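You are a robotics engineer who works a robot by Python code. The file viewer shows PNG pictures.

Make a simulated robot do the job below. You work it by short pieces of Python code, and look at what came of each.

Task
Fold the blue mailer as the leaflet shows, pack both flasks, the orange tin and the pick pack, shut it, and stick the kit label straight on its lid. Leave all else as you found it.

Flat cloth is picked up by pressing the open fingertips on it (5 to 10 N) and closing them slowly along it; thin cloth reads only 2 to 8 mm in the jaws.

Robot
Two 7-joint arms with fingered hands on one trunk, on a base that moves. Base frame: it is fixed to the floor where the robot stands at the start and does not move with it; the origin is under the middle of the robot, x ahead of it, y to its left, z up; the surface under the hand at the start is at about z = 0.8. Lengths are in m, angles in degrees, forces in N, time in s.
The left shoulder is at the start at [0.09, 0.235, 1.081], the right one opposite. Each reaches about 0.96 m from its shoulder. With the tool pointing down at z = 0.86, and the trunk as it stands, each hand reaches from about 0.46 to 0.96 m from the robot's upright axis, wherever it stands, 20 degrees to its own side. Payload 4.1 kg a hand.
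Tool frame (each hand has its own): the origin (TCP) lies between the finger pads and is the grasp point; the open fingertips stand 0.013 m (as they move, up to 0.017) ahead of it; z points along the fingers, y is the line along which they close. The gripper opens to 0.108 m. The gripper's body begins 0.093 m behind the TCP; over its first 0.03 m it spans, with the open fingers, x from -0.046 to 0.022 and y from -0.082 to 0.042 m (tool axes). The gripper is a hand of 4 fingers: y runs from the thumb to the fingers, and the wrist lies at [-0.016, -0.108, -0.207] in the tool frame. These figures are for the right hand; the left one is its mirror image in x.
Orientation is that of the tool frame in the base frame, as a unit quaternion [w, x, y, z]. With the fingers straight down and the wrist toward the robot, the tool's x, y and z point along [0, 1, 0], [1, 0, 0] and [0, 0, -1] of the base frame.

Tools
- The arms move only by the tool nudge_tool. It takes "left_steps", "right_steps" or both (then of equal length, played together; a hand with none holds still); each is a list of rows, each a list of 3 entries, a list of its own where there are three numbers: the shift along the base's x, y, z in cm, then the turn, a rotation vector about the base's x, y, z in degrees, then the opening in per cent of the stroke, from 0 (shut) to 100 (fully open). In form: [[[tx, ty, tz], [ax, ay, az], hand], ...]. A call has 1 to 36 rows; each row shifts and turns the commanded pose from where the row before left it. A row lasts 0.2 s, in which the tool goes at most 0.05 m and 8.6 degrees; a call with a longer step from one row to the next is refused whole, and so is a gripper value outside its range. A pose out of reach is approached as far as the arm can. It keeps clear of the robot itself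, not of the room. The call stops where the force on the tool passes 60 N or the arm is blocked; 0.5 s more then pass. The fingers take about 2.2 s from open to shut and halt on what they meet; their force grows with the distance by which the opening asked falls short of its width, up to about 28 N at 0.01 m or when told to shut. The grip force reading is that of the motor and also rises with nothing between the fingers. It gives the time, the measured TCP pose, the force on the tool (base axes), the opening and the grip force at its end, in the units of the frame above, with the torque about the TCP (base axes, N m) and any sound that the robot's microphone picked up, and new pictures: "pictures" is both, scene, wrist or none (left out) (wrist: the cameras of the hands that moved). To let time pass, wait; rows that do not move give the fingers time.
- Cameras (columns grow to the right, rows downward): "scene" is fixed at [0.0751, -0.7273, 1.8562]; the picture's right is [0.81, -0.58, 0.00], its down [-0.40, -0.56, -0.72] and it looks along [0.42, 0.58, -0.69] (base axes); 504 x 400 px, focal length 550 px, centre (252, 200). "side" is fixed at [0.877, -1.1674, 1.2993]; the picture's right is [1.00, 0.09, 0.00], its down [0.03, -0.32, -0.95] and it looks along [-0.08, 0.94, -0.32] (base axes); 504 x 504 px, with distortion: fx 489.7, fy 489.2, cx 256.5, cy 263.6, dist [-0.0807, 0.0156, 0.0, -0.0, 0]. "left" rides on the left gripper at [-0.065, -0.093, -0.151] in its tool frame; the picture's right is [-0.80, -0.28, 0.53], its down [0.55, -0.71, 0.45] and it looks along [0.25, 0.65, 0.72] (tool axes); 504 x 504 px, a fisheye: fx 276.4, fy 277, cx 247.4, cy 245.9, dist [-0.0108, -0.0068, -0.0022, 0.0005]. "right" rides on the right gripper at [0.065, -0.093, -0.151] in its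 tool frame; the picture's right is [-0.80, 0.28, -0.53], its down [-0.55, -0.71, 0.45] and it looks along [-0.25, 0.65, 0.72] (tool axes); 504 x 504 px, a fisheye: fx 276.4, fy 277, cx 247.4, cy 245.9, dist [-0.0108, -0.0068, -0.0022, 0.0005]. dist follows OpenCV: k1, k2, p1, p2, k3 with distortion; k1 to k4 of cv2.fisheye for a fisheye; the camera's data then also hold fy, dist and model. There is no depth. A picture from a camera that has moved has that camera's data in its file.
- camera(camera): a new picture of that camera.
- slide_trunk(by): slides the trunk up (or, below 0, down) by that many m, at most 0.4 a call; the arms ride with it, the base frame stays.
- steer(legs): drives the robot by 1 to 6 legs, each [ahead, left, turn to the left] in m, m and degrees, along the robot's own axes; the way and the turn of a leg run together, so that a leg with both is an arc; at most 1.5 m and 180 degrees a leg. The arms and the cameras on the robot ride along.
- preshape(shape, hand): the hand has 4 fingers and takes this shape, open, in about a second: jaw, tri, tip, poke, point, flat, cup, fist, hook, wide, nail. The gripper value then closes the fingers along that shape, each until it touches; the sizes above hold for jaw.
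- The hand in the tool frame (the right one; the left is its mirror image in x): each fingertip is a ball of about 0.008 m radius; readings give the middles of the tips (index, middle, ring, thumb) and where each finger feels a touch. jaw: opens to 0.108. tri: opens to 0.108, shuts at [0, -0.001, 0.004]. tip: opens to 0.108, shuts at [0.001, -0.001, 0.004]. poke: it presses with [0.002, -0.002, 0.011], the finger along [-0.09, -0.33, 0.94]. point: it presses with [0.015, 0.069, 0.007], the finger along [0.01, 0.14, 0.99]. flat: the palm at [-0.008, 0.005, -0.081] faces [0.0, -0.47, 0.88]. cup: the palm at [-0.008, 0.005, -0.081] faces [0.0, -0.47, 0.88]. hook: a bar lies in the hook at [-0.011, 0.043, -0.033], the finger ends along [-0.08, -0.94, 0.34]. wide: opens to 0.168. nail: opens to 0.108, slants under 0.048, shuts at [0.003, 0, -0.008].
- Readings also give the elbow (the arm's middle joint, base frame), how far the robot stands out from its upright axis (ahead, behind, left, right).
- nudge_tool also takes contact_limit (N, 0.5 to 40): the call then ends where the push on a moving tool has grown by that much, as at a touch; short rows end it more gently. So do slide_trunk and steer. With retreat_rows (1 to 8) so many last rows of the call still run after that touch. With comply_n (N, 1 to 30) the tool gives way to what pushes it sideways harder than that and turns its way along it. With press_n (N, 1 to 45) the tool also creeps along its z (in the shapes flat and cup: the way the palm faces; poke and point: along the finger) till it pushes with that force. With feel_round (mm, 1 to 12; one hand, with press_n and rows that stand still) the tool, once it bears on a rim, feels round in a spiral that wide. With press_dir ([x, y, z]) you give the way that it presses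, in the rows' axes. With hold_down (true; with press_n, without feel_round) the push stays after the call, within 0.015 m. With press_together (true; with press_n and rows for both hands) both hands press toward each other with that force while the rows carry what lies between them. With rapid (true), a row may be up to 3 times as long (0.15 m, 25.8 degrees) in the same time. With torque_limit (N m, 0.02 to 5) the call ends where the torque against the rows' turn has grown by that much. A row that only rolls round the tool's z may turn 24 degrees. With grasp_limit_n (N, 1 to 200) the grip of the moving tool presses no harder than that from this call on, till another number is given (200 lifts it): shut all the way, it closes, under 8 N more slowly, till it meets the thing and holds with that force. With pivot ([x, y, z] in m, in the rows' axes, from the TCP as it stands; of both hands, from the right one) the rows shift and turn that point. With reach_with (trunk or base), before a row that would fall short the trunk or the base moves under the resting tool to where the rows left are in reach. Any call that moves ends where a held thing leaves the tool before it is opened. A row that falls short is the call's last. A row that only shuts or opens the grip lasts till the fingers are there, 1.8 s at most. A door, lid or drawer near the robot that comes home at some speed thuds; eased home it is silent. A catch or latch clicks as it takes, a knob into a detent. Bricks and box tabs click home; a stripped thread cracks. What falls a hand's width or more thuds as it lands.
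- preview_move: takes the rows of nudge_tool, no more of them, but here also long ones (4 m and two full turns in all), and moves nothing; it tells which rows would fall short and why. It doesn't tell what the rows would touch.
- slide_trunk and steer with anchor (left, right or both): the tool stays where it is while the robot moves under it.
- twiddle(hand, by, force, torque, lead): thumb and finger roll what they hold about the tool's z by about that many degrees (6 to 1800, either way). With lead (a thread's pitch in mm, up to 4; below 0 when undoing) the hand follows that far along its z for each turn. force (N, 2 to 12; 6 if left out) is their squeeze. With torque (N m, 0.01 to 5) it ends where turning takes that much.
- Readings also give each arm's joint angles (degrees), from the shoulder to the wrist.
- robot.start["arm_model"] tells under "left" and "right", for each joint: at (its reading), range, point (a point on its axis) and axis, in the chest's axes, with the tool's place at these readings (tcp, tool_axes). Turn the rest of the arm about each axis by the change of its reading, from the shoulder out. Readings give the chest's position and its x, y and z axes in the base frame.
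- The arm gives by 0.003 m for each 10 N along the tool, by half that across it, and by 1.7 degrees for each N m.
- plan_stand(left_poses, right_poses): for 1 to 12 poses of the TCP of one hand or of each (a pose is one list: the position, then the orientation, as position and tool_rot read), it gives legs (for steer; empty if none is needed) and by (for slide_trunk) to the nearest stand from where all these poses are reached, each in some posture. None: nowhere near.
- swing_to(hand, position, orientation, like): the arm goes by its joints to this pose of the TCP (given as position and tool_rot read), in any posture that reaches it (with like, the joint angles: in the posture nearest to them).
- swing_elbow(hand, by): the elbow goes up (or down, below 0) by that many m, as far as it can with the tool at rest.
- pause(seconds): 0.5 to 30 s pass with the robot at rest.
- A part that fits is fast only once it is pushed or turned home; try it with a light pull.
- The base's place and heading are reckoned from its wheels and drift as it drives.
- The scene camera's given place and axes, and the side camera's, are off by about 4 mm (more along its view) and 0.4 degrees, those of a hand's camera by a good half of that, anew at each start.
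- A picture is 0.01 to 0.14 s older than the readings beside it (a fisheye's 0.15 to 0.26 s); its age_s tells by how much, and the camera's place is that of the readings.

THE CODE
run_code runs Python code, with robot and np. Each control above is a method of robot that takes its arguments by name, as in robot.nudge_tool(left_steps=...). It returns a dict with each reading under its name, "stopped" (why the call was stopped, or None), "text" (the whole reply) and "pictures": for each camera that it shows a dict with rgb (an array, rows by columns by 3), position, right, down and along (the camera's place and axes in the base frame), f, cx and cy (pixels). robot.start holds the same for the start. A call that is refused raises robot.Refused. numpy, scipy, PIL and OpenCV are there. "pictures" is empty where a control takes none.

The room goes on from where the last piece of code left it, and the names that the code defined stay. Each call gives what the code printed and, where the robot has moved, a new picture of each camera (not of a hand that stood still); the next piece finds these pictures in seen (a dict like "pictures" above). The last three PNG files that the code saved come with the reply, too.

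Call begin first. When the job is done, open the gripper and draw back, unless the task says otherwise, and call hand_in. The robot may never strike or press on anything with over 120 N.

Request:
begin()

```text
The code runs in /workdir/runs/start0.
time: 0.0
left_position: [0.568, 0.2814, 1.0738]
left_tool_rot: [0.0, 0.707, 0.707, -0.001]
left_contact_force: [-0.2, 0.1, 0.2]
left_torque: [-0.02, 0.04, 0.01]
left_opening: 0.1075
left_grip_force: 0.1
left_shape: jaw
left_fingertips: [[-0.009, 0.0613, 0.0038], [0.0101, 0.0623, 0.0039], [0.0279, 0.0617, 0.0001], [0.0069, -0.0606, 0.0027]]
left_joint angles: [68.0, 76.0, -32.3, 130.2, 77.8, -96.7, 65.7]
left_elbow: [0.2968, 0.556, 1.1233]
right_position: [0.5236, -0.2025, 1.0707]
right_tool_rot: [0.0, 0.707, 0.707, -0.001]
right_contact_force: [-0.5, -0.5, 0.4]
right_torque: [0.0, -0.01, 0.01]
right_opening: 0.1075
right_grip_force: 0.2
right_shape: jaw
right_fingertips: [[0.0093, 0.0609, 0.0048], [-0.0105, 0.062, 0.0044], [-0.0275, 0.0612, 0.0005], [-0.0074, -0.0612, 0.0023]]
right_joint angles: [79.7, 69.2, -36.2, 116.5, -101.5, 101.5, -119.9]
right_elbow: [0.3387, -0.5157, 1.1513]
trunk travel left (down, up): [-0.575, 0.365]
robot x, y, heading: [0.0013, -0.0015, 0.2]
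stands out: [0.65, 0.289, 0.63, 0.595]
chest position: [0.0041, 0.0007, 1.0676]
chest axes: [[1.0, 0.0, -0.0037], [0.0, 1.0, -0.0002], [0.0037, 0.0002, 1.0]]
at 0 s; pictures: scene, right, left, side
```

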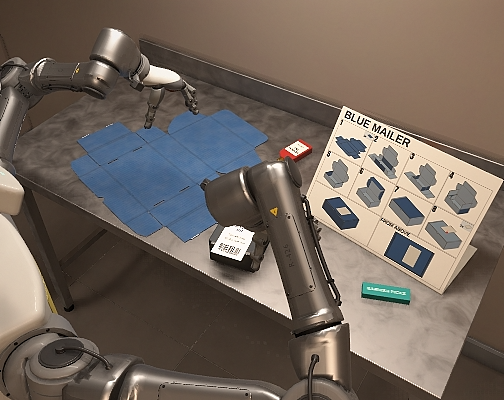

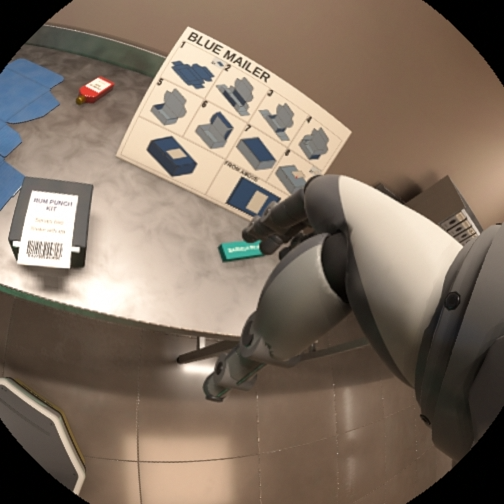

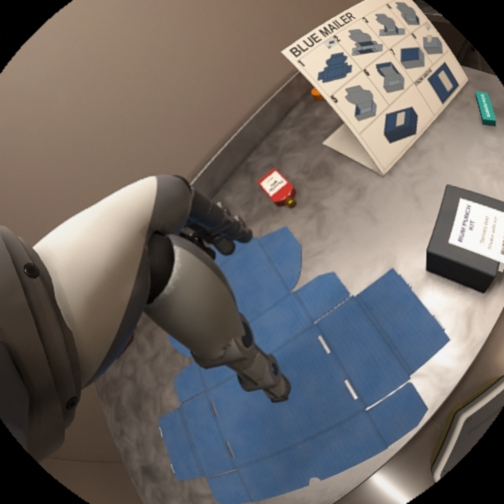

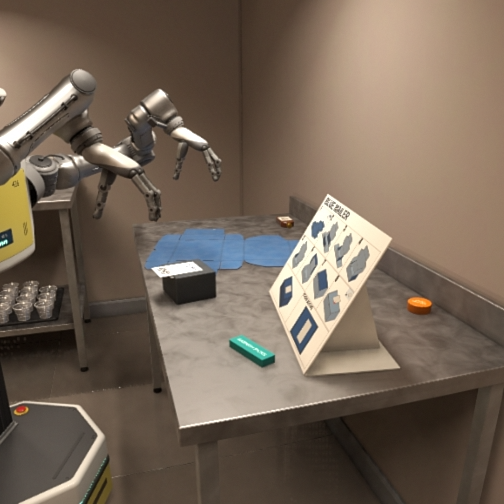

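```python
from PIL import Image
import cv2, json
print(robot.start.keys())
P=robot.start['pictures']
for k,v in P.items():
    print(k,{a:(b if a!='rgb' else b.shape) for a,b in v.items()})
def crop(img,box,s,name):
    im=Image.fromarray(img).crop(box)
    im=im.resize((int(im.width*s),int(im.height*s)),Image.LANCZOS); im.save(name)
crop(P['scene']['rgb'],(295,95,504,305),5,'a.png')
crop(P['right']['rgb'],(105,15,365,235),4.5,'b.png')
crop(P['scene']['rgb'],(50,80,330,280),4,'c.png')
print(robot.start['arm_model'])
```

```text
dict_keys(['stopped', 'text', 'time', 'left_position', 'left_tool_rot', 'left_contact_force', 'left_torque', 'left_opening', 'left_grip_force', 'left_shape', 'left_fingertips', 'left_joint angles', 'left_elbow', 'right_position', 'right_tool_rot', 'right_contact_force', 'right_torque', 'right_opening', 'right_grip_force', 'right_shape', 'right_fingertips', 'right_joint angles', 'right_elbow', 'trunk travel left (down, up)', 'robot x, y, heading', 'stands out', 'chest position', 'chest axes', 'pictures', 'arm_model'])
scene {'position': array([ 0.0751, -0.7273,  1.8562]), 'right': array([ 0.8126, -0.5828,  0.    ]), 'down': array([-0.4045, -0.564 , -0.7199]), 'along': array([ 0.4196,  0.585 , -0.694 ]), 'f': 549.5, 'cx': 252.0, 'cy': 200.0, 'age_s': 0.077, 'rgb': (400, 504, 3)}
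right {'position': array([ 0.4322, -0.1372,  1.2217]), 'right': array([ 0.2832, -0.7976,  0.5324]), 'down': array([-0.7057, -0.5493, -0.4476]), 'along': array([ 0.6496, -0.2489, -0.7184]), 'f': 276.4, 'cx': 247.4, 'cy': 245.9, 'fy': 277.0, 'dist': array([-0.0108, -0.0068, -0.0022,  0.0005]), 'model': 'fisheye', 'age_s': 0.183, 'rgb': (504, 504, 3)}
left {'position': array([0.4754, 0.2156, 1.2267]), 'right': array([-0.2837, -0.7985, -0.5309]), 'down': array([-0.7055,  0.5488, -0.4483]), 'along': array([ 0.6493,  0.2474, -0.7191]), 'f': 276.4, 'cx': 247.4, 'cy': 245.9, 'fy': 277.0, 'dist': array([-0.0108, -0.0068, -0.0022,  0.0005]), 'model': 'fisheye', 'age_s': 0.182, 'rgb': (504, 504, 3)}
side {'position': array([ 0.877 , -1.1674,  1.2993]), 'right': array([0.9963, 0.0858, 0.    ]), 'down': array([ 0.0276, -0.3209, -0.9467]), 'along': array([-0.0812,  0.9432, -0.3221]), 'f': 489.7, 'cx': 256.5, 'cy': 263.6, 'fy': 489.2, 'dist': array([-0.0807,  0.0156,  0.    , -0.    ,  0.    ]), 'model': 'radial', 'age_s': 0.034, 'rgb': (504, 504, 3)}
{'left': {'at': [67.96, 76.05, -32.3, 130.25, 77.78, -96.7, 65.7], 'range': [[-66.0, 170.0], [-23.0, 147.0], [-147.0, 147.0], [2.0, 144.0], [-164.0, 164.0], [-115.0, 115.0], [-172.0, 172.0]], 'point': [[0.066, 0.1654, 0.0006], [0.0861, 0.235, 0.0137], [0.1411, 0.3355, 0.0216], [0.2929, 0.556, 0.0562], [0.3464, 0.4724, 0.1042], [0.4507, 0.2961, 0.2168], [0.4841, 0.2961, 0.1731]], 'axis': [[0.0011, -0.9553, -0.2957], [0.372, -0.2741, 0.8869], [-0.4791, -0.875, -0.0695], [0.4733, -0.1908, -0.86], [-0.2547, 0.9049, -0.3409], [-0.724, -0.4122, -0.5531], [-0.6069, -0.0004, 0.7947]], 'slides': [False, False, False, False, False, False, False], 'tcp': [0.5603, 0.2799, 0.0105], 'tool_axes': [[-0.0008, 1.0, -0.0002], [1.0, 0.0008, 0.0064], [0.0064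, -0.0002, -1.0]]}, 'right': {'at': [79.69, 69.16, -36.24, 116.51, -101.54, 101.52, -119.89], 'range': [[-66.0, 170.0], [-23.0, 147.0], [-147.0, 147.0], [2.0, 144.0], [-164.0, 164.0], [-115.0, 115.0], [-172.0, 172.0]], 'point': [[0.066, -0.1659, 0.0005], [0.0873, -0.2342, 0.0176], [0.1569, -0.3244, 0.0325], [0.3381, -0.5173, 0.0853], [0.3919, -0.4418, 0.1451], [0.4069, -0.2186, 0.213], [0.4402, -0.2186, 0.1693]], 'axis': [[-0.0011, -0.9554, 0.2953], [-0.1754, -0.2905, -0.9407], [0.6056, -0.7851, 0.1296], [-0.5224, -0.2694, 0.809], [0.2668, 0.8495, 0.4552], [-0.689, 0.4984, -0.5263], [0.6071, 0.0001, -0.7947]], 'slides': [False, False, False, False, False, False, False], 'tcp': [0.5164, -0.2024, 0.0068], 'tool_axes': [[-0.0001, 1.0, 0.0], [1.0, 0.0001, 0.0066], [0.0066, 0.0, -1.0]]}}
at 0 s; pictures: a.png, b.png, c.png
```

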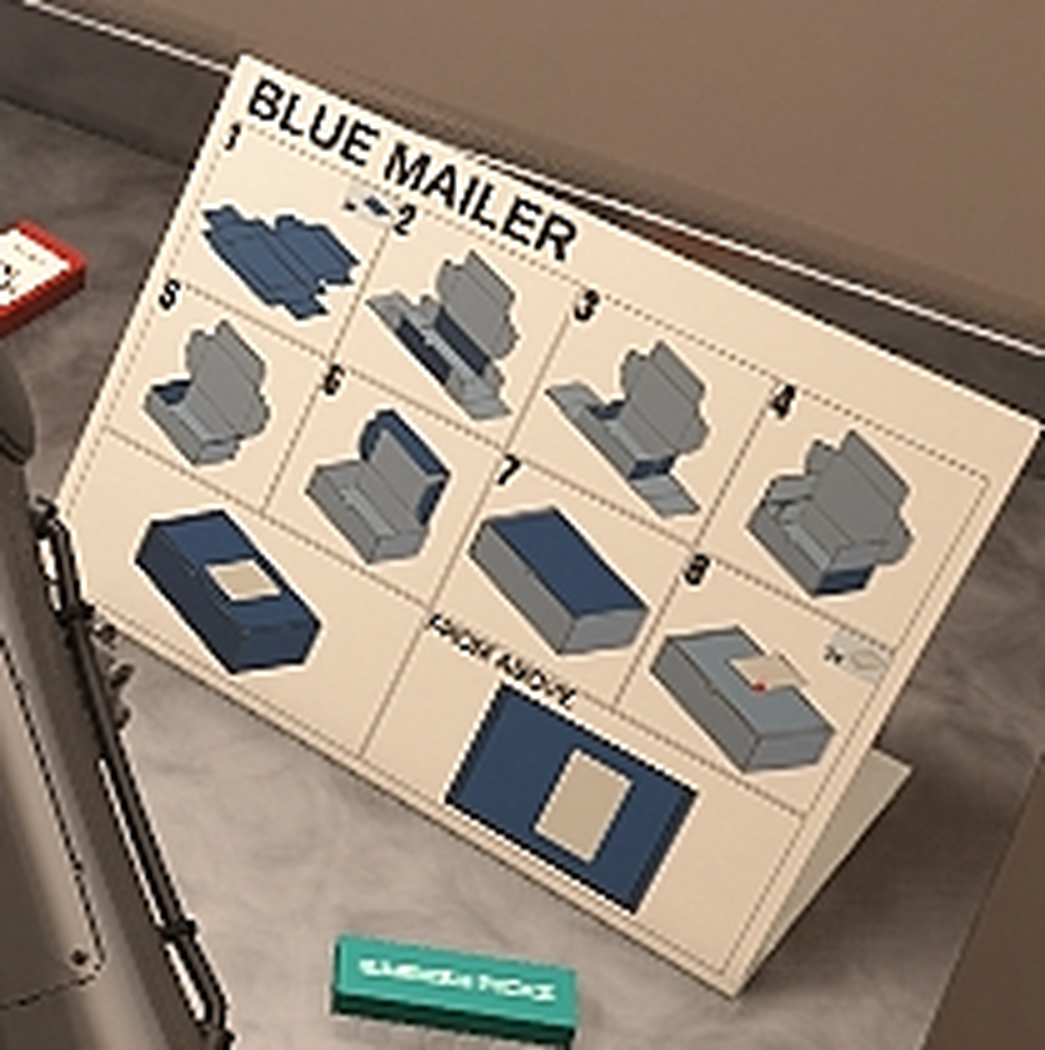

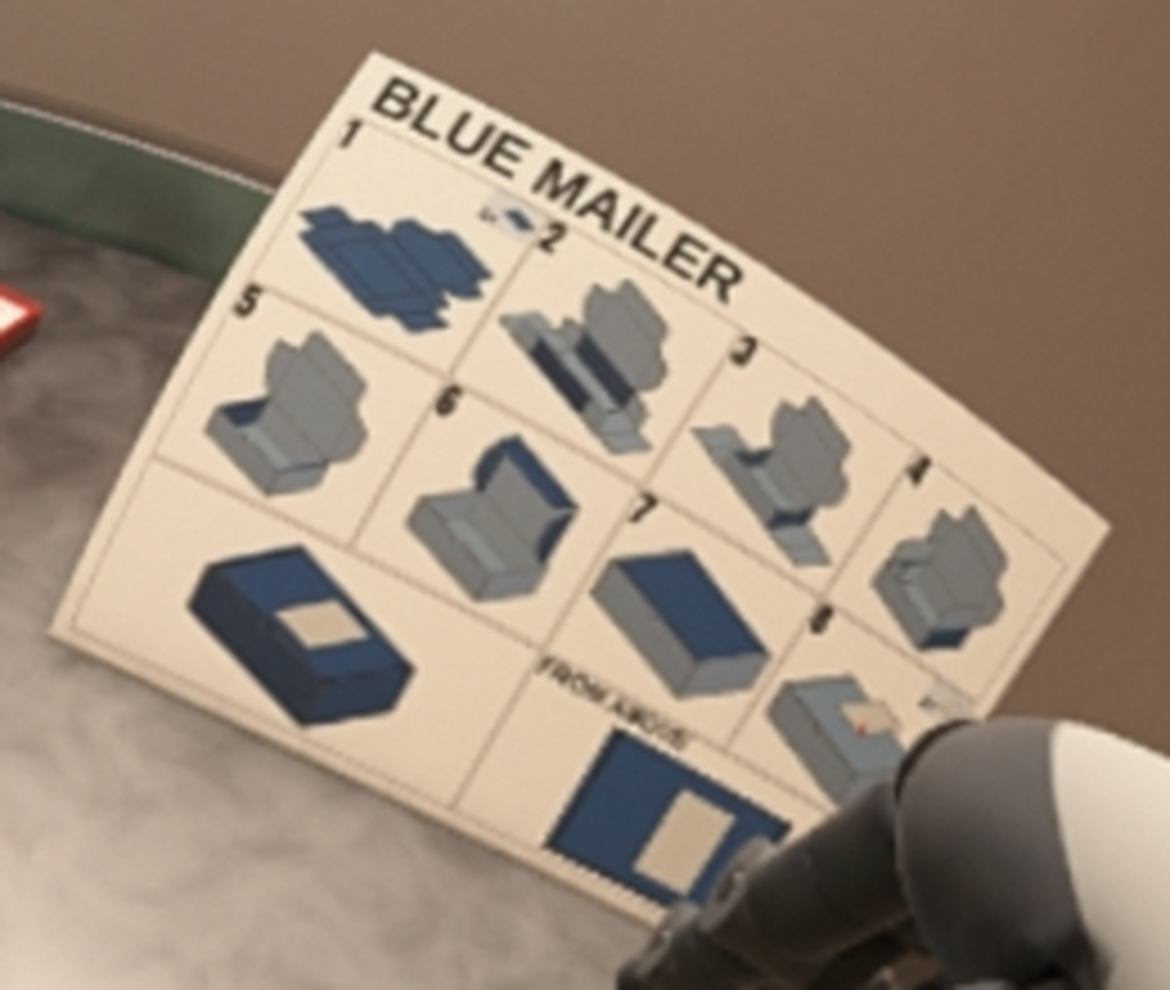

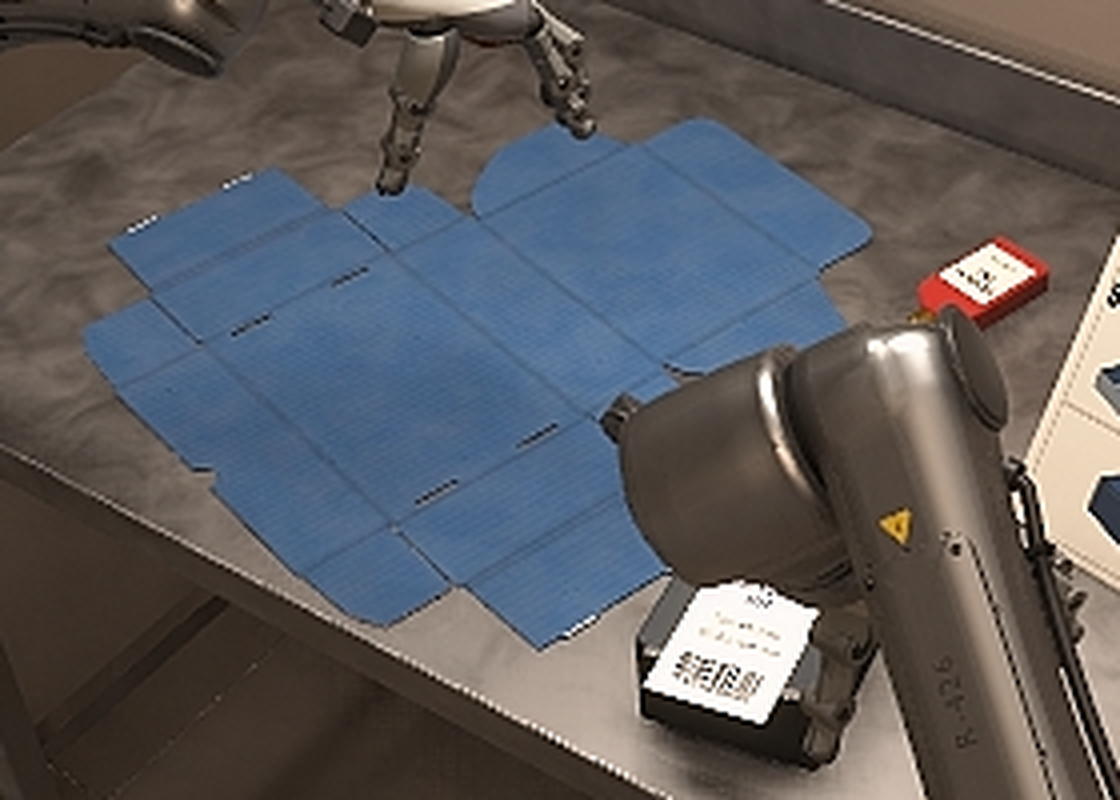

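```python
lib = r'''
import numpy as np, cv2
from PIL import Image, ImageDraw
from scipy.spatial.transform import Rotation as Rot
def proj(c, X):
    X=np.asarray(X,float); d=X-np.asarray(c['position'])
    x=d@np.asarray(c['right']); y=d@np.asarray(c['down']); z=d@np.asarray(c['along'])
    f=c['f']; fy=c.get('fy',f); m=c.get('model')
    if m=='fisheye':
        r=np.hypot(x,y); th=np.arctan2(r,z); k=c['dist']
        td=th*(1+k[0]*th**2+k[1]*th**4+k[2]*th**6+k[3]*th**8)
        s=td/np.maximum(r,1e-9); u=x*s; v=y*s
    else:
        z=np.maximum(z,1e-6); u=x/z; v=y/z
        if m=='radial':
            k=c['dist']; r2=u*u+v*v; s=1+k[0]*r2+k[1]*r2*r2; u=u*s; v=v*s
    return np.stack([c['cx']+f*u, c['cy']+fy*v],-1)
def ray(c,u,v):
    f=c['f']; fy=c.get('fy',f); m=c.get('model')
    a=(u-c['cx'])/f; b=(v-c['cy'])/fy
    if m=='fisheye':
        td=np.hypot(a,b); k=c['dist']; th=td
        for i in range(20): th=td/(1+k[0]*th**2+k[1]*th**4+k[2]*th**6+k[3]*th**8)
        s=np.sin(th)/max(td,1e-9); d=np.array([a*s,b*s,np.cos(th)])
    else:
        x,y=a,b
        if m=='radial':
            k=c['dist']
            for i in range(20):
                r2=x*x+y*y; s=1+k[0]*r2+k[1]*r2*r2; x=a/s; y=b/s
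        d=np.array([x,y,1.]); d/=np.linalg.norm(d)
    return d[0]*np.asarray(c['right'])+d[1]*np.asarray(c['down'])+d[2]*np.asarray(c['along'])
def onz(c,u,v,z):
    d=ray(c,u,v); p=np.asarray(c['position']); return p+d*(z-p[2])/d[2]
def tri(obs):
    A=np.zeros((3,3)); b=np.zeros(3)
    for c,u,v in obs:
        d=ray(c,u,v); M=np.eye(3)-np.outer(d,d); A+=M; b+=M@np.asarray(c['position'])
    X=np.linalg.solve(A,b)
    return X,[np.round(proj(c,X)-[u,v],1) for c,u,v in obs]
def topview(c,xr,yr,z,res=0.001,name=None,grid=0.05):
    # picture up = +x, picture left = +y
    xs=np.arange(xr[1],xr[0],-res); ys=np.arange(yr[1],yr[0],-res)
    Y,X=np.meshgrid(ys,xs); Pp=np.stack([X,Y,np.full_like(X,z)],-1)
    uv=proj(c,Pp).astype(np.float32)
    im=cv2.remap(c['rgb'],uv[...,0],uv[...,1],cv2.INTER_CUBIC)
    im=Image.fromarray(im); d=ImageDraw.Draw(im)
    if grid:
        for x in np.arange(np.ceil(xr[0]/grid)*grid,xr[1],grid):
            r=(xr[1]-x)/res; d.text((2,r-5),'%.2f'%x,fill=(255,255,0))
            for y in np.arange(np.ceil(yr[0]/grid)*grid,yr[1],grid):
                cc=(yr[1]-y)/res; d.line([cc-3,r,cc+3,r],fill=(255,255,0)); d.line([cc,r-3,cc,r+3],fill=(255,255,0))
        for y in np.arange(np.ceil(yr[0]/grid)*grid,yr[1],grid):
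            d.text(((yr[1]-y)/res-10,2),'%.2f'%y,fill=(255,255,0))
    if name: im.save(name)
    return im
def crop(img,box,s,name=None):
    if isinstance(img,dict): img=img['rgb']
    im=Image.fromarray(img).crop(box)
    im=im.resize((int(im.width*s),int(im.height*s)),Image.LANCZOS)
    if name: im.save(name)
    return im
def q2R(q): return Rot.from_quat([q[1],q[2],q[3],q[0]]).as_matrix()
def R2q(R):
    q=Rot.from_matrix(R).as_quat(); return [q[3],q[0],q[1],q[2]]
def rx(a): return Rot.from_euler('x',a,degrees=True).as_matrix()
def ry(a): return Rot.from_euler('y',a,degrees=True).as_matrix()
def rz(a): return Rot.from_euler('z',a,degrees=True).as_matrix()
RD=np.array([[0,1,0],[1,0,0],[0,0,-1.]]).T
'''
open('lib.py','w').write(lib); exec(lib)
topview(P['scene'],(0.35,1.2),(-0.6,0.8),0.8,0.0012,'a.png')
topview(P['left'],(0.35,1.2),(-0.4,0.8),0.8,0.001,'b.png')
crop(P['side'],(130,180,504,400),3,'c.png')
```

```text
at 0 s; pictures: a.png, b.png, c.png
```

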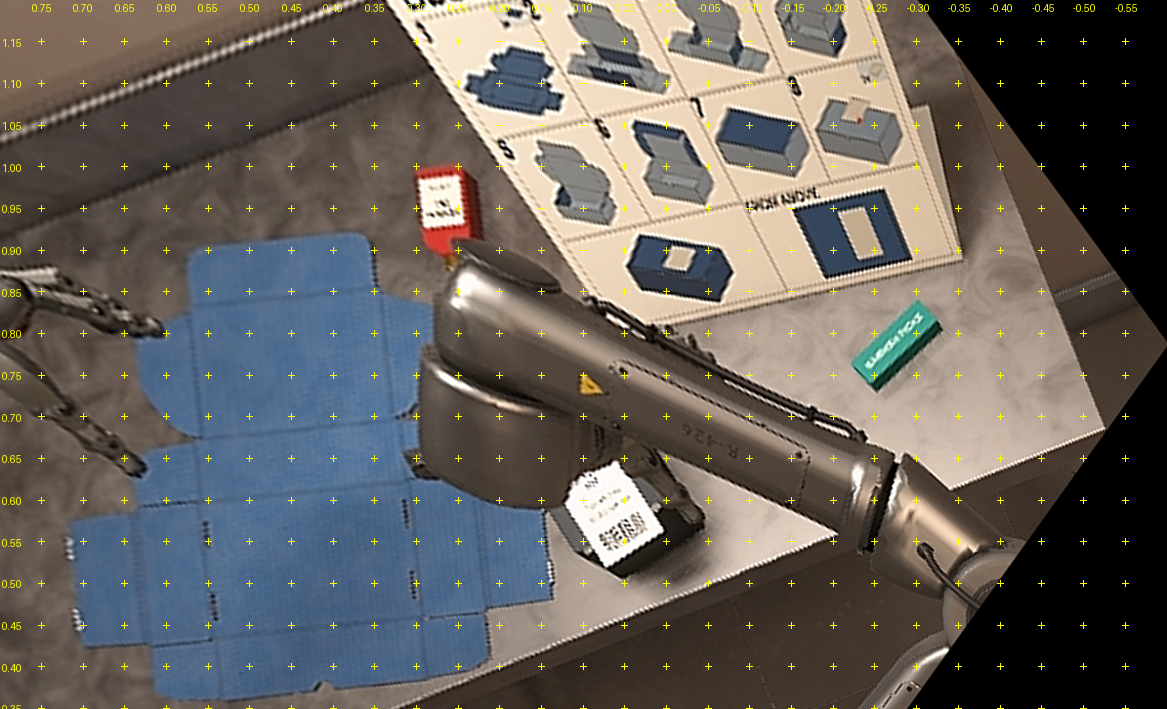

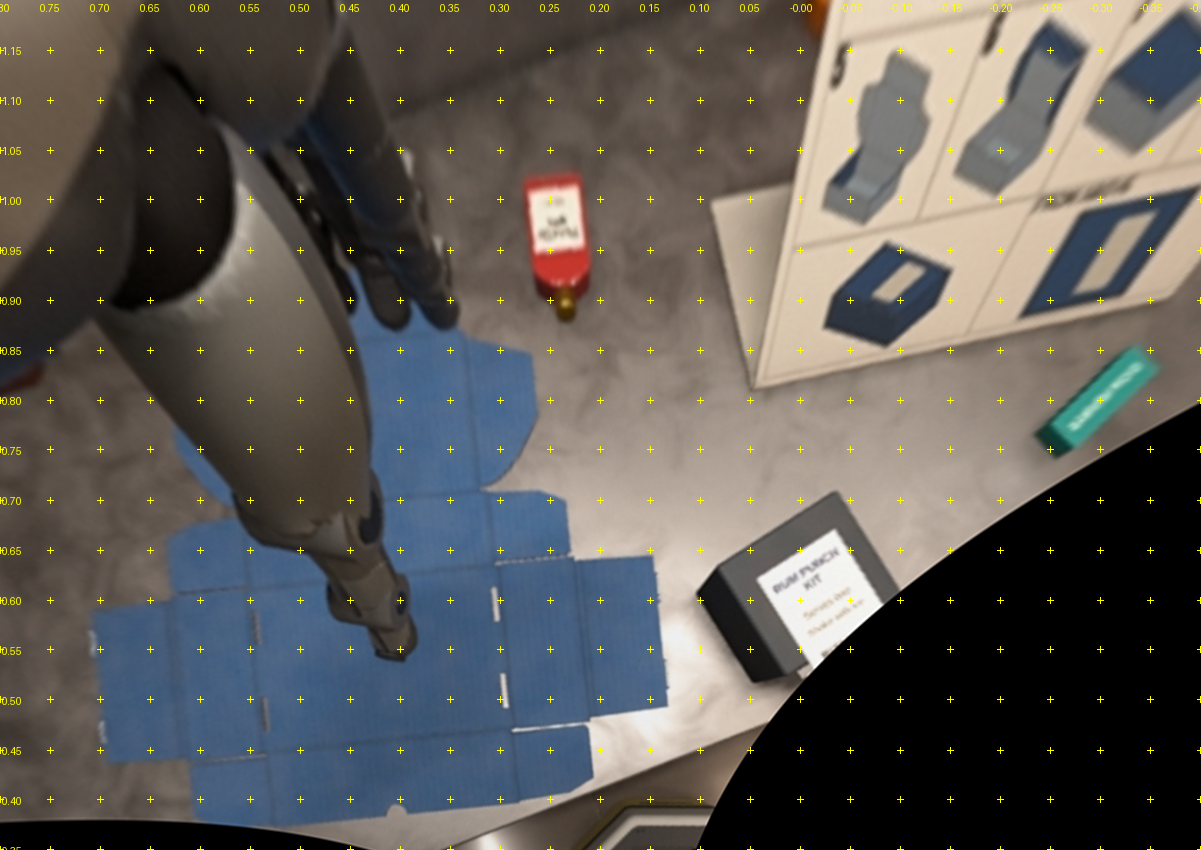

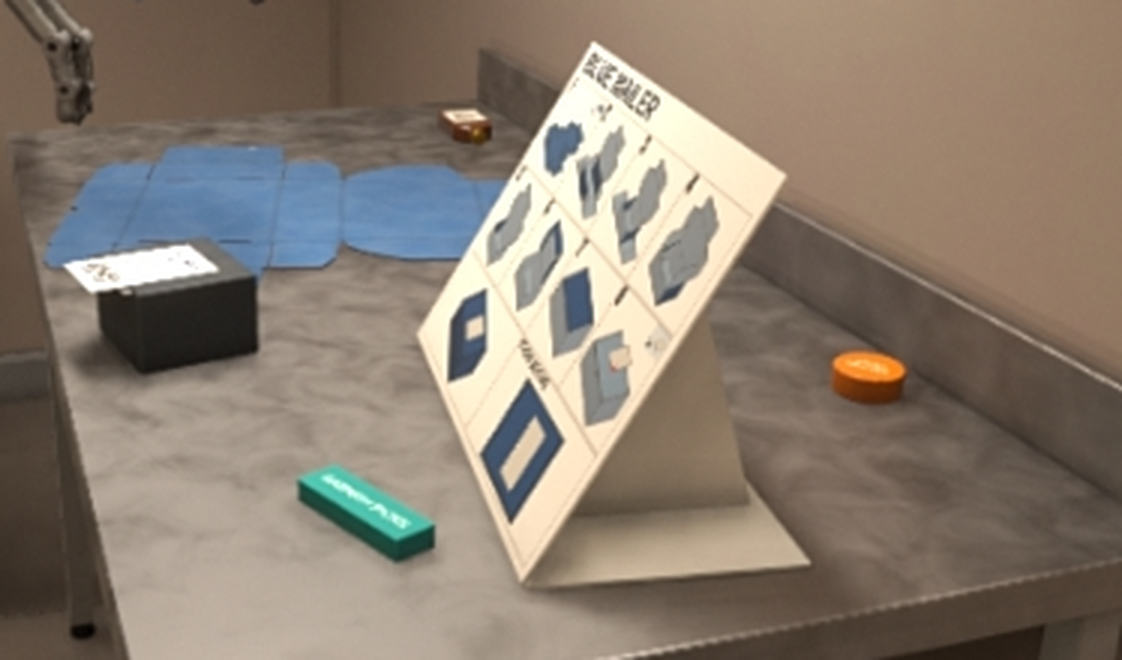

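```python
lib2 = r'''
S={'r':robot.start}
OPEN={'left':100,'right':100}
def upd(r):
    if 'left_position' in r or 'right_position' in r:
        d=dict(S['r']); d.update(r); S['r']=d
    return r
def pose(h):
    r=S['r']; return np.array(r[h+'_position'],float), q2R(r[h+'_tool_rot'])
def tips(h):
    p,R=pose(h); return p+np.array(S['r'][h+'_fingertips'])@R.T
def brief(r,hands=('left','right')):
    s='t=%.1f stop=%s'%(r.get('time',-1),r.get('stopped'))
    for h in hands:
        if h+'_position' in r:
            s+='\n %s p=%s F=%s T=%s op=%.4f g=%.1f'%(h[0],np.round(r[h+'_position'],4).tolist(),r[h+'_contact_force'],r[h+'_torque'],r[h+'_opening'],r[h+'_grip_force'])
    known=('time','left_position','left_tool_rot','left_contact_force','left_torque','left_opening','left_grip_force','left_shape','left_fingertips','left_joint angles','left_elbow','right_position','right_tool_rot','right_contact_force','right_torque','right_opening','right_grip_force','right_shape','right_fingertips','right_joint angles','right_elbow','trunk travel','robot x, y','stands out','chest')
    for l in r['text'].split('\n'):
        if l.strip() and not l.startswith(known): s+='\n  | '+l
    print(s)
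def rows_between(p0,R0,p1,R1,o0,o1,n):
    dp=(np.asarray(p1)-p0)/n*100; rv=Rot.from_matrix(R1@R0.T).as_rotvec(degrees=True)/n
    return [[dp.tolist(),rv.tolist(),float(o0+(o1-o0)*(i+1)/n)] for i in range(n)]
def nsteps(p0,R0,p1,R1,v,w):
    a=np.degrees(Rot.from_matrix(R1@R0.T).magnitude())
    return max(1,int(np.ceil(np.linalg.norm(np.asarray(p1)-p0)/v-1e-9)),int(np.ceil(a/w-1e-9)))
def mkrows(paths,v=0.03,w=7.0):
    # paths: {hand:[(p,R,open),...]} equal length
    cur={h:(*pose(h),OPEN[h]) for h in paths}; out={h:[] for h in paths}
    L=len(next(iter(paths.values())))
    for i in range(L):
        tg={}
        for h in paths:
            wp=list(paths[h][i])+[None]*3; c=cur[h]
            tg[h]=(c[0] if wp[0] is None else np.asarray(wp[0],float), c[1] if wp[1] is None else wp[1], c[2] if wp[2] is None else wp[2])
        n=max(nsteps(cur[h][0],cur[h][1],tg[h][0],tg[h][1],v,w) for h in paths)
        for h in paths:
            out[h]+=rows_between(cur[h][0],cur[h][1],tg[h][0],tg[h][1],cur[h][2],tg[h][2],n); cur[h]=tg[h]
    return out
def play(out,quiet=False,**kw):
    n=len(next(iter(out.values()))); r=None
    for i in range(0,n,36):
        a={h+'_steps':out[h][i:i+36] for h in out}
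        r=upd(robot.nudge_tool(**a,**kw))
        for h in out: OPEN[h]=out[h][min(n,i+36)-1][2]
        if r['stopped']: break
    if not quiet: brief(r,tuple(out.keys()))
    return r
def go(h,p=None,R=None,o=None,v=0.03,w=7.0,**kw):
    return play(mkrows({h:[(p,R,o)]},v,w),**kw)
def path(h,wps,v=0.03,w=7.0,**kw):
    return play(mkrows({h:wps},v,w),**kw)
def both(l,r,v=0.03,w=7.0,**kw):
    return play(mkrows({'left':l,'right':r},v,w),**kw)
def rel(h,d,v=0.03,**kw):
    return go(h,pose(h)[0]+np.asarray(d,float),v=v,**kw)
def grip(h,o,n=1,**kw):
    return play({h:[[[0,0,0],[0,0,0],o]]*n},**kw)
def prev(h,wps):
    out=mkrows({h:wps},0.15,25)
    r=robot.preview_move(**{h+'_steps':out[h][:36]}); print(r['text']); return r
def cam(n):
    r=robot.camera(camera=n); return r['pictures'][n]
def shape(h,s):
    r=upd(robot.preshape(shape=s,hand=h)); OPEN[h]=100; return r
'''
open('lib2.py','w').write(lib2); exec(lib2)
r=go('right',[0.70,-0.27,1.0])
print(r['text'])
c=cam('right'); crop(c,(0,0,504,504),2.2,'a.png')
```

```text
t=2.5 stop=None
 r p=[0.7021, -0.2692, 0.9992] F=[0.2, 0.6, 0.1] T=[-0.03, -0.02, 0.0] op=0.1075 g=0.1
  | right joints allow a turn about the tool's z of: [140.0, -20.0]
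time: 2.5
left_position: [0.5677, 0.2812, 1.0739]
left_tool_rot: [0.0, 0.707, 0.707, -0.001]
left_contact_force: [0.3, -0.9, -0.1]
left_torque: [0.0, -0.01, 0.0]
left_opening: 0.1075
left_grip_force: 0.0
left_shape: jaw
left_fingertips: [[-0.009, 0.0613, 0.0038], [0.0101, 0.0623, 0.0039], [0.0279, 0.0617, 0.0001], [0.0069, -0.0606, 0.0027]]
left_joint angles: [68.0, 76.1, -32.2, 130.3, 77.9, -96.7, 65.7]
left_elbow: [0.2968, 0.556, 1.1233]
right_position: [0.7021, -0.2692, 0.9992]
right_tool_rot: [0.0, 0.707, 0.707, -0.001]
right_contact_force: [0.2, 0.6, 0.1]
right_torque: [-0.03, -0.02, 0.0]
right_opening: 0.1075
right_grip_force: 0.1
right_shape: jaw
right_fingertips: [[0.0093, 0.0609, 0.0048], [-0.0105, 0.062, 0.0044], [-0.0275, 0.0612, 0.0005], [-0.0074, -0.0612, 0.0023]]
right_joint angles: [72.6, 63.7, -42.4, 87.7, -112.4, 83.4, -144.5]
right_elbow: [0.3615, -0.5055, 1.1017]
right joints allow a turn about the tool's z of: [140.0, -20.0]
trunk travel left (down, up): [-0.575, 0.365]
robot x, y, heading: [0.0013, -0.0015, 0.2]
stands out: [0.784, 0.289, 0.63, 0.584]
chest position: [0.0045, 0.0005, 1.0676]
chest axes: [[1.0, 0.0, -0.0041], [0.0, 1.0, -0.0001], [0.0041, 0.0001, 1.0]]
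at 3 s; pictures: scene, right, side, a.png
```

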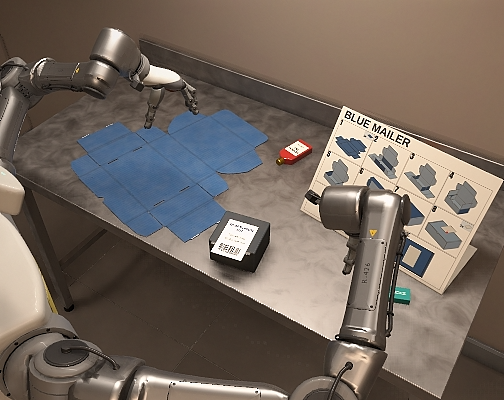

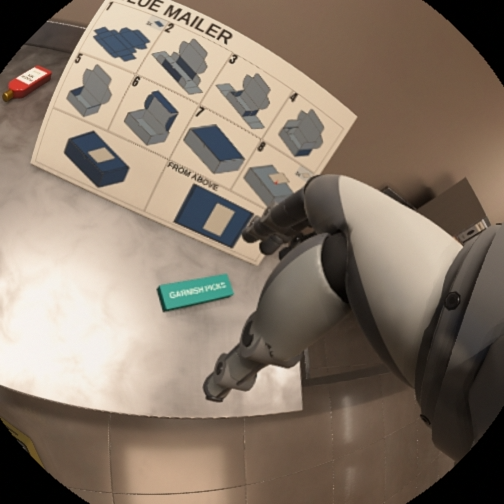

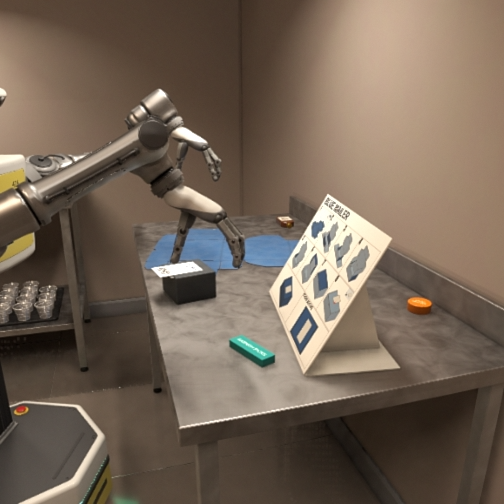

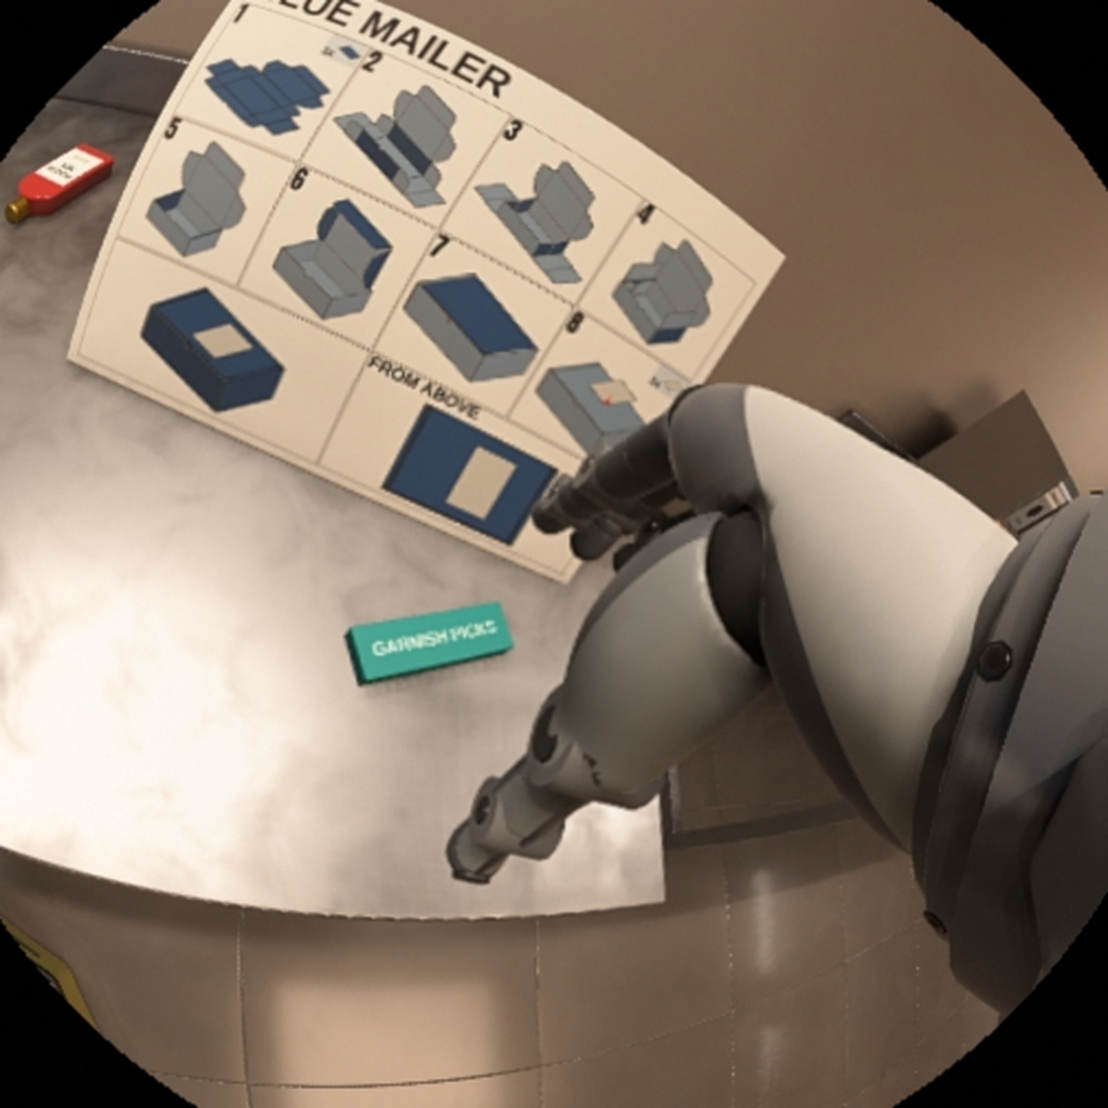

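```python
c0=c
sc=P['scene']; sd=P['side']
TL,e1=tri([(sc,343,106),(sd,327.7,193.7),(P['right'],188,26.5)])
TR,e2=tri([(c0,785/2.2,257/2.2),(sd,392,238.5),(P['right'],351.5,132)])
BL,e3=tri([(c0,68/2.2,357/2.2),(sd,268.5,291.5),(P['right'],116,156)])
BR,e4=tri([(c0,568/2.2,583/2.2),(sd,304.3,374.5),(sc,442,294)])
print(TL,TR,BL,BR,e1,e2,e3,e4)
r=go('right',[0.82,-0.24,1.02])
c1=cam('right')
def planeview(c,O,U,V,n,m):
    a,b=np.meshgrid(np.linspace(-0.03,1.03,n),np.linspace(-0.03,1.03,m))
    uv=proj(c,O+a[...,None]*U+b[...,None]*V).astype(np.float32)
    return Image.fromarray(cv2.remap(c['rgb'],uv[...,0],uv[...,1],cv2.INTER_CUBIC))
planeview(c1,TL,TR-TL,BL-TL,1400,1050).save('a.png')
planeview(c0,TL,TR-TL,BL-TL,1400,1050).save('b.png')
```

```text
[0.9486904  0.08565328 1.06382031] [ 1.04404116 -0.32264552  1.06333273] [0.80613032 0.05214546 0.80644332] [ 0.89716601 -0.35529489  0.80143532] [array([ 2.2, -1.3]), array([-1.4,  0.9]), array([-1.4, -0.2])] [array([-0.,  0.]), array([-0.2,  0.7]), array([ 0.3, -0.5])] [array([-0.4,  1.7]), array([ 0.7, -0.6]), array([ 0. , -0.1])] [array([-1.4,  2.2]), array([-0.5,  0.3]), array([ 1.5, -1.9])]
t=4.1 stop=None
 r p=[0.8178, -0.2398, 1.0224] F=[-0.3, 0.1, 0.0] T=[0.02, 0.02, -0.01] op=0.1075 g=0.1
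  | right joints allow a turn about the tool's z of: [80.0, -10.0]
at 4 s; pictures: scene, right, side, a.png, b.png
```

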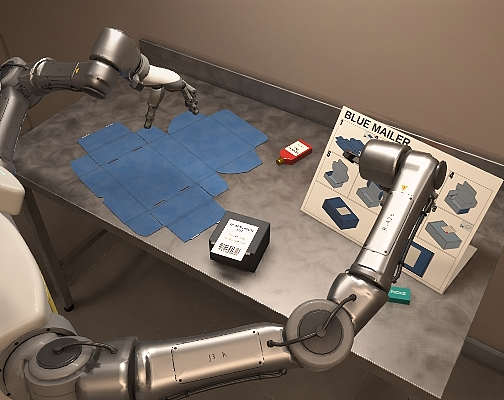

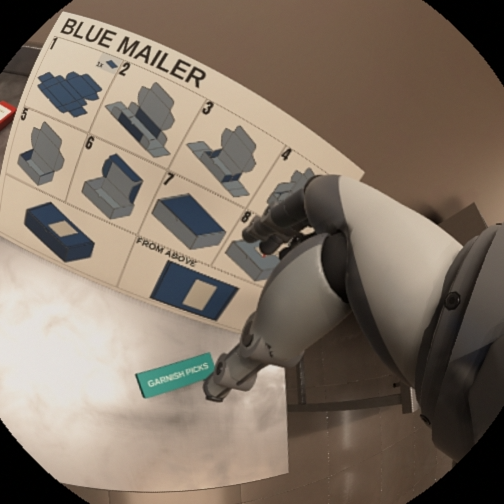

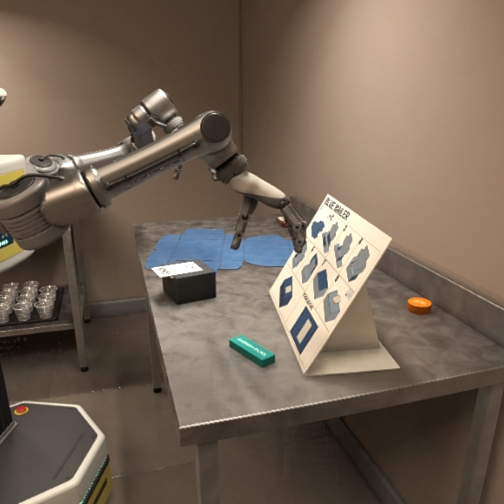

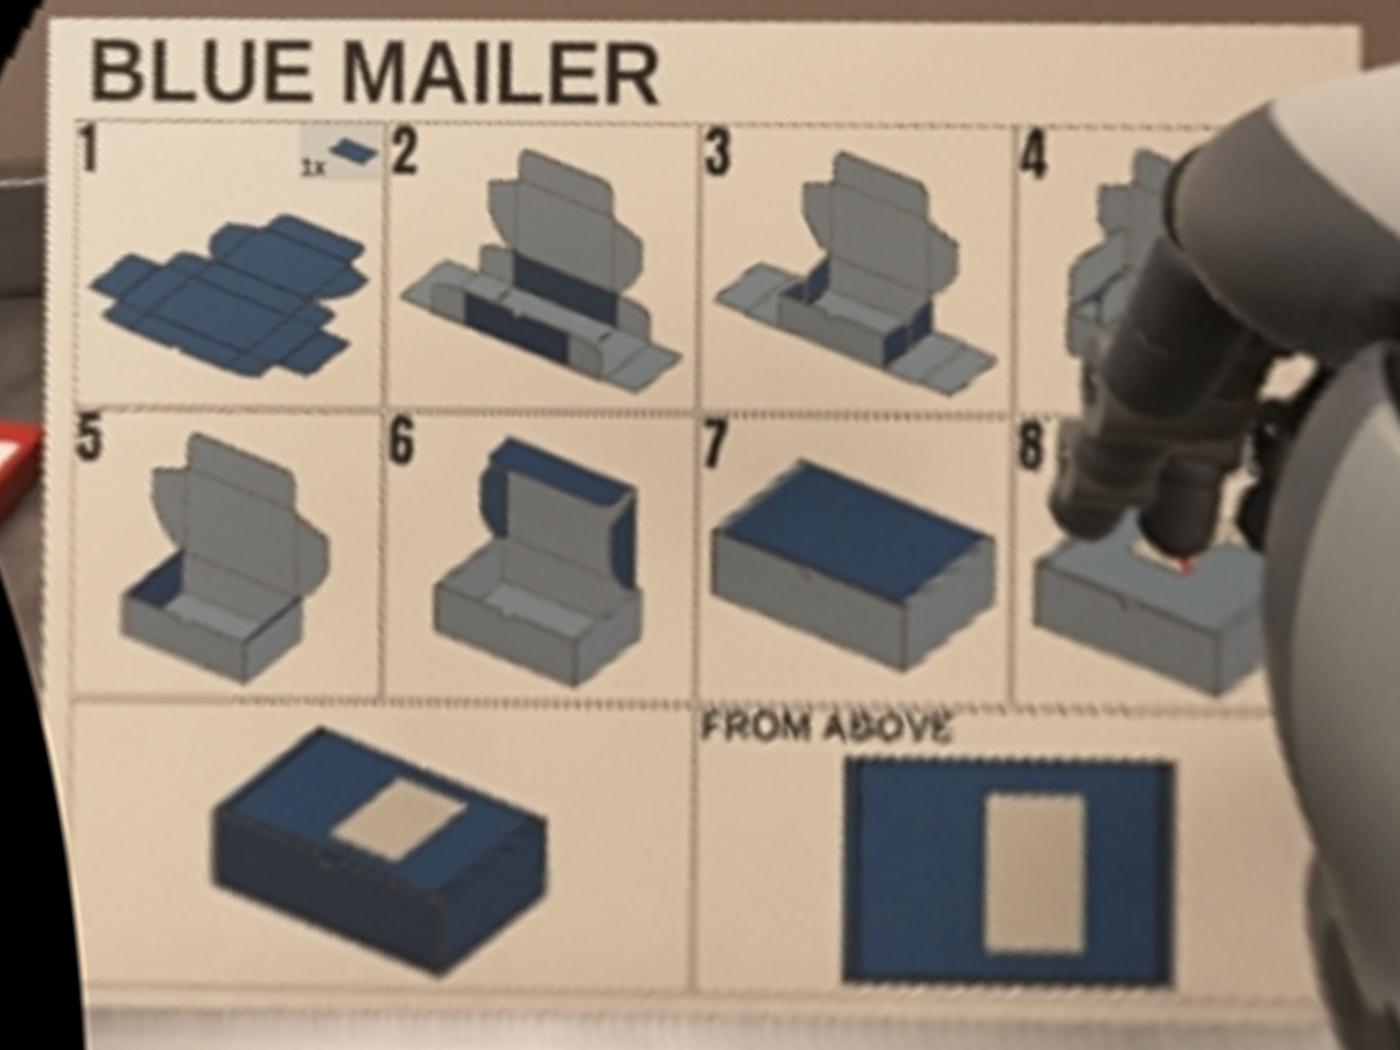

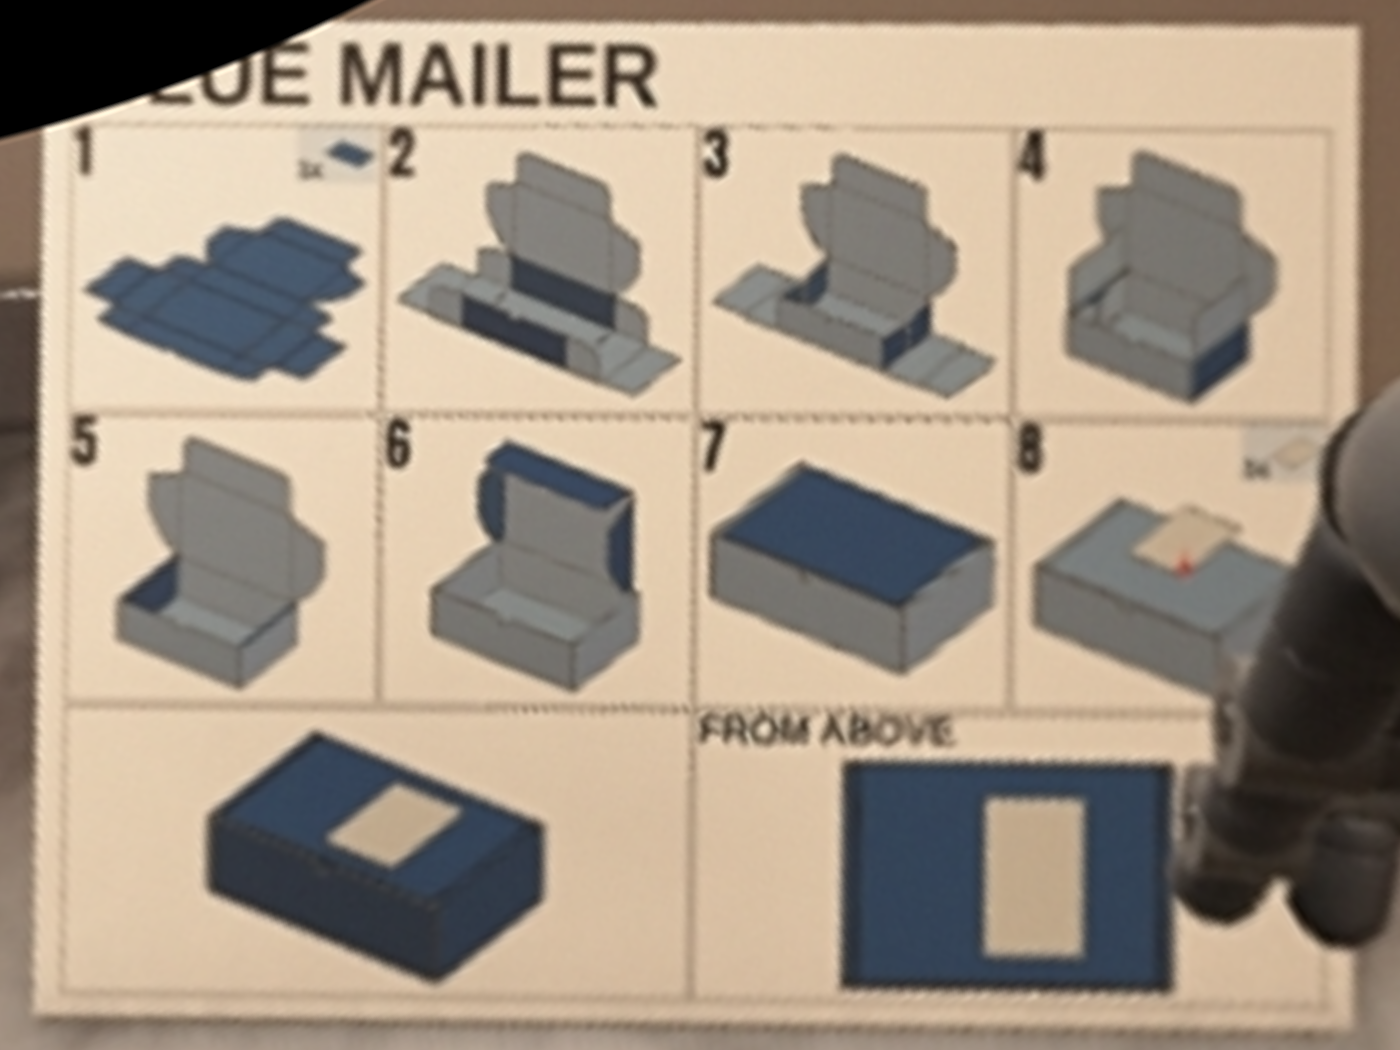

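```python
r=go('right',[0.53,-0.2,1.07])
r=go('left',[0.55,0.62,1.05])
cl=cam('left'); sc=cam('scene'); sd=cam('side')
crop(cl,(0,0,504,504),2.2,'a.png')
topview(sc,(0.3,1.0),(0.05,0.95),0.803,0.0008,'b.png')
topview(cl,(0.3,1.0),(0.05,0.95),0.803,0.0008,'c.png')
```

```text
t=6.6 stop=None
 r p=[0.5286, -0.2, 1.0698] F=[0.2, -0.5, -0.4] T=[0.03, -0.01, 0.01] op=0.1075 g=0.0
  | right joints allow a turn about the tool's z of: [320.0, -40.0]
t=10.0 stop=None
 l p=[0.5519, 0.6196, 1.0524] F=[0.1, 0.0, -0.2] T=[-0.01, 0.03, -0.02] op=0.1075 g=0.0
  | left joints allow a turn about the tool's z of: [80.0, -170.0]
at 10 s; pictures: scene, right, left, side, a.png, b.png, c.png
```

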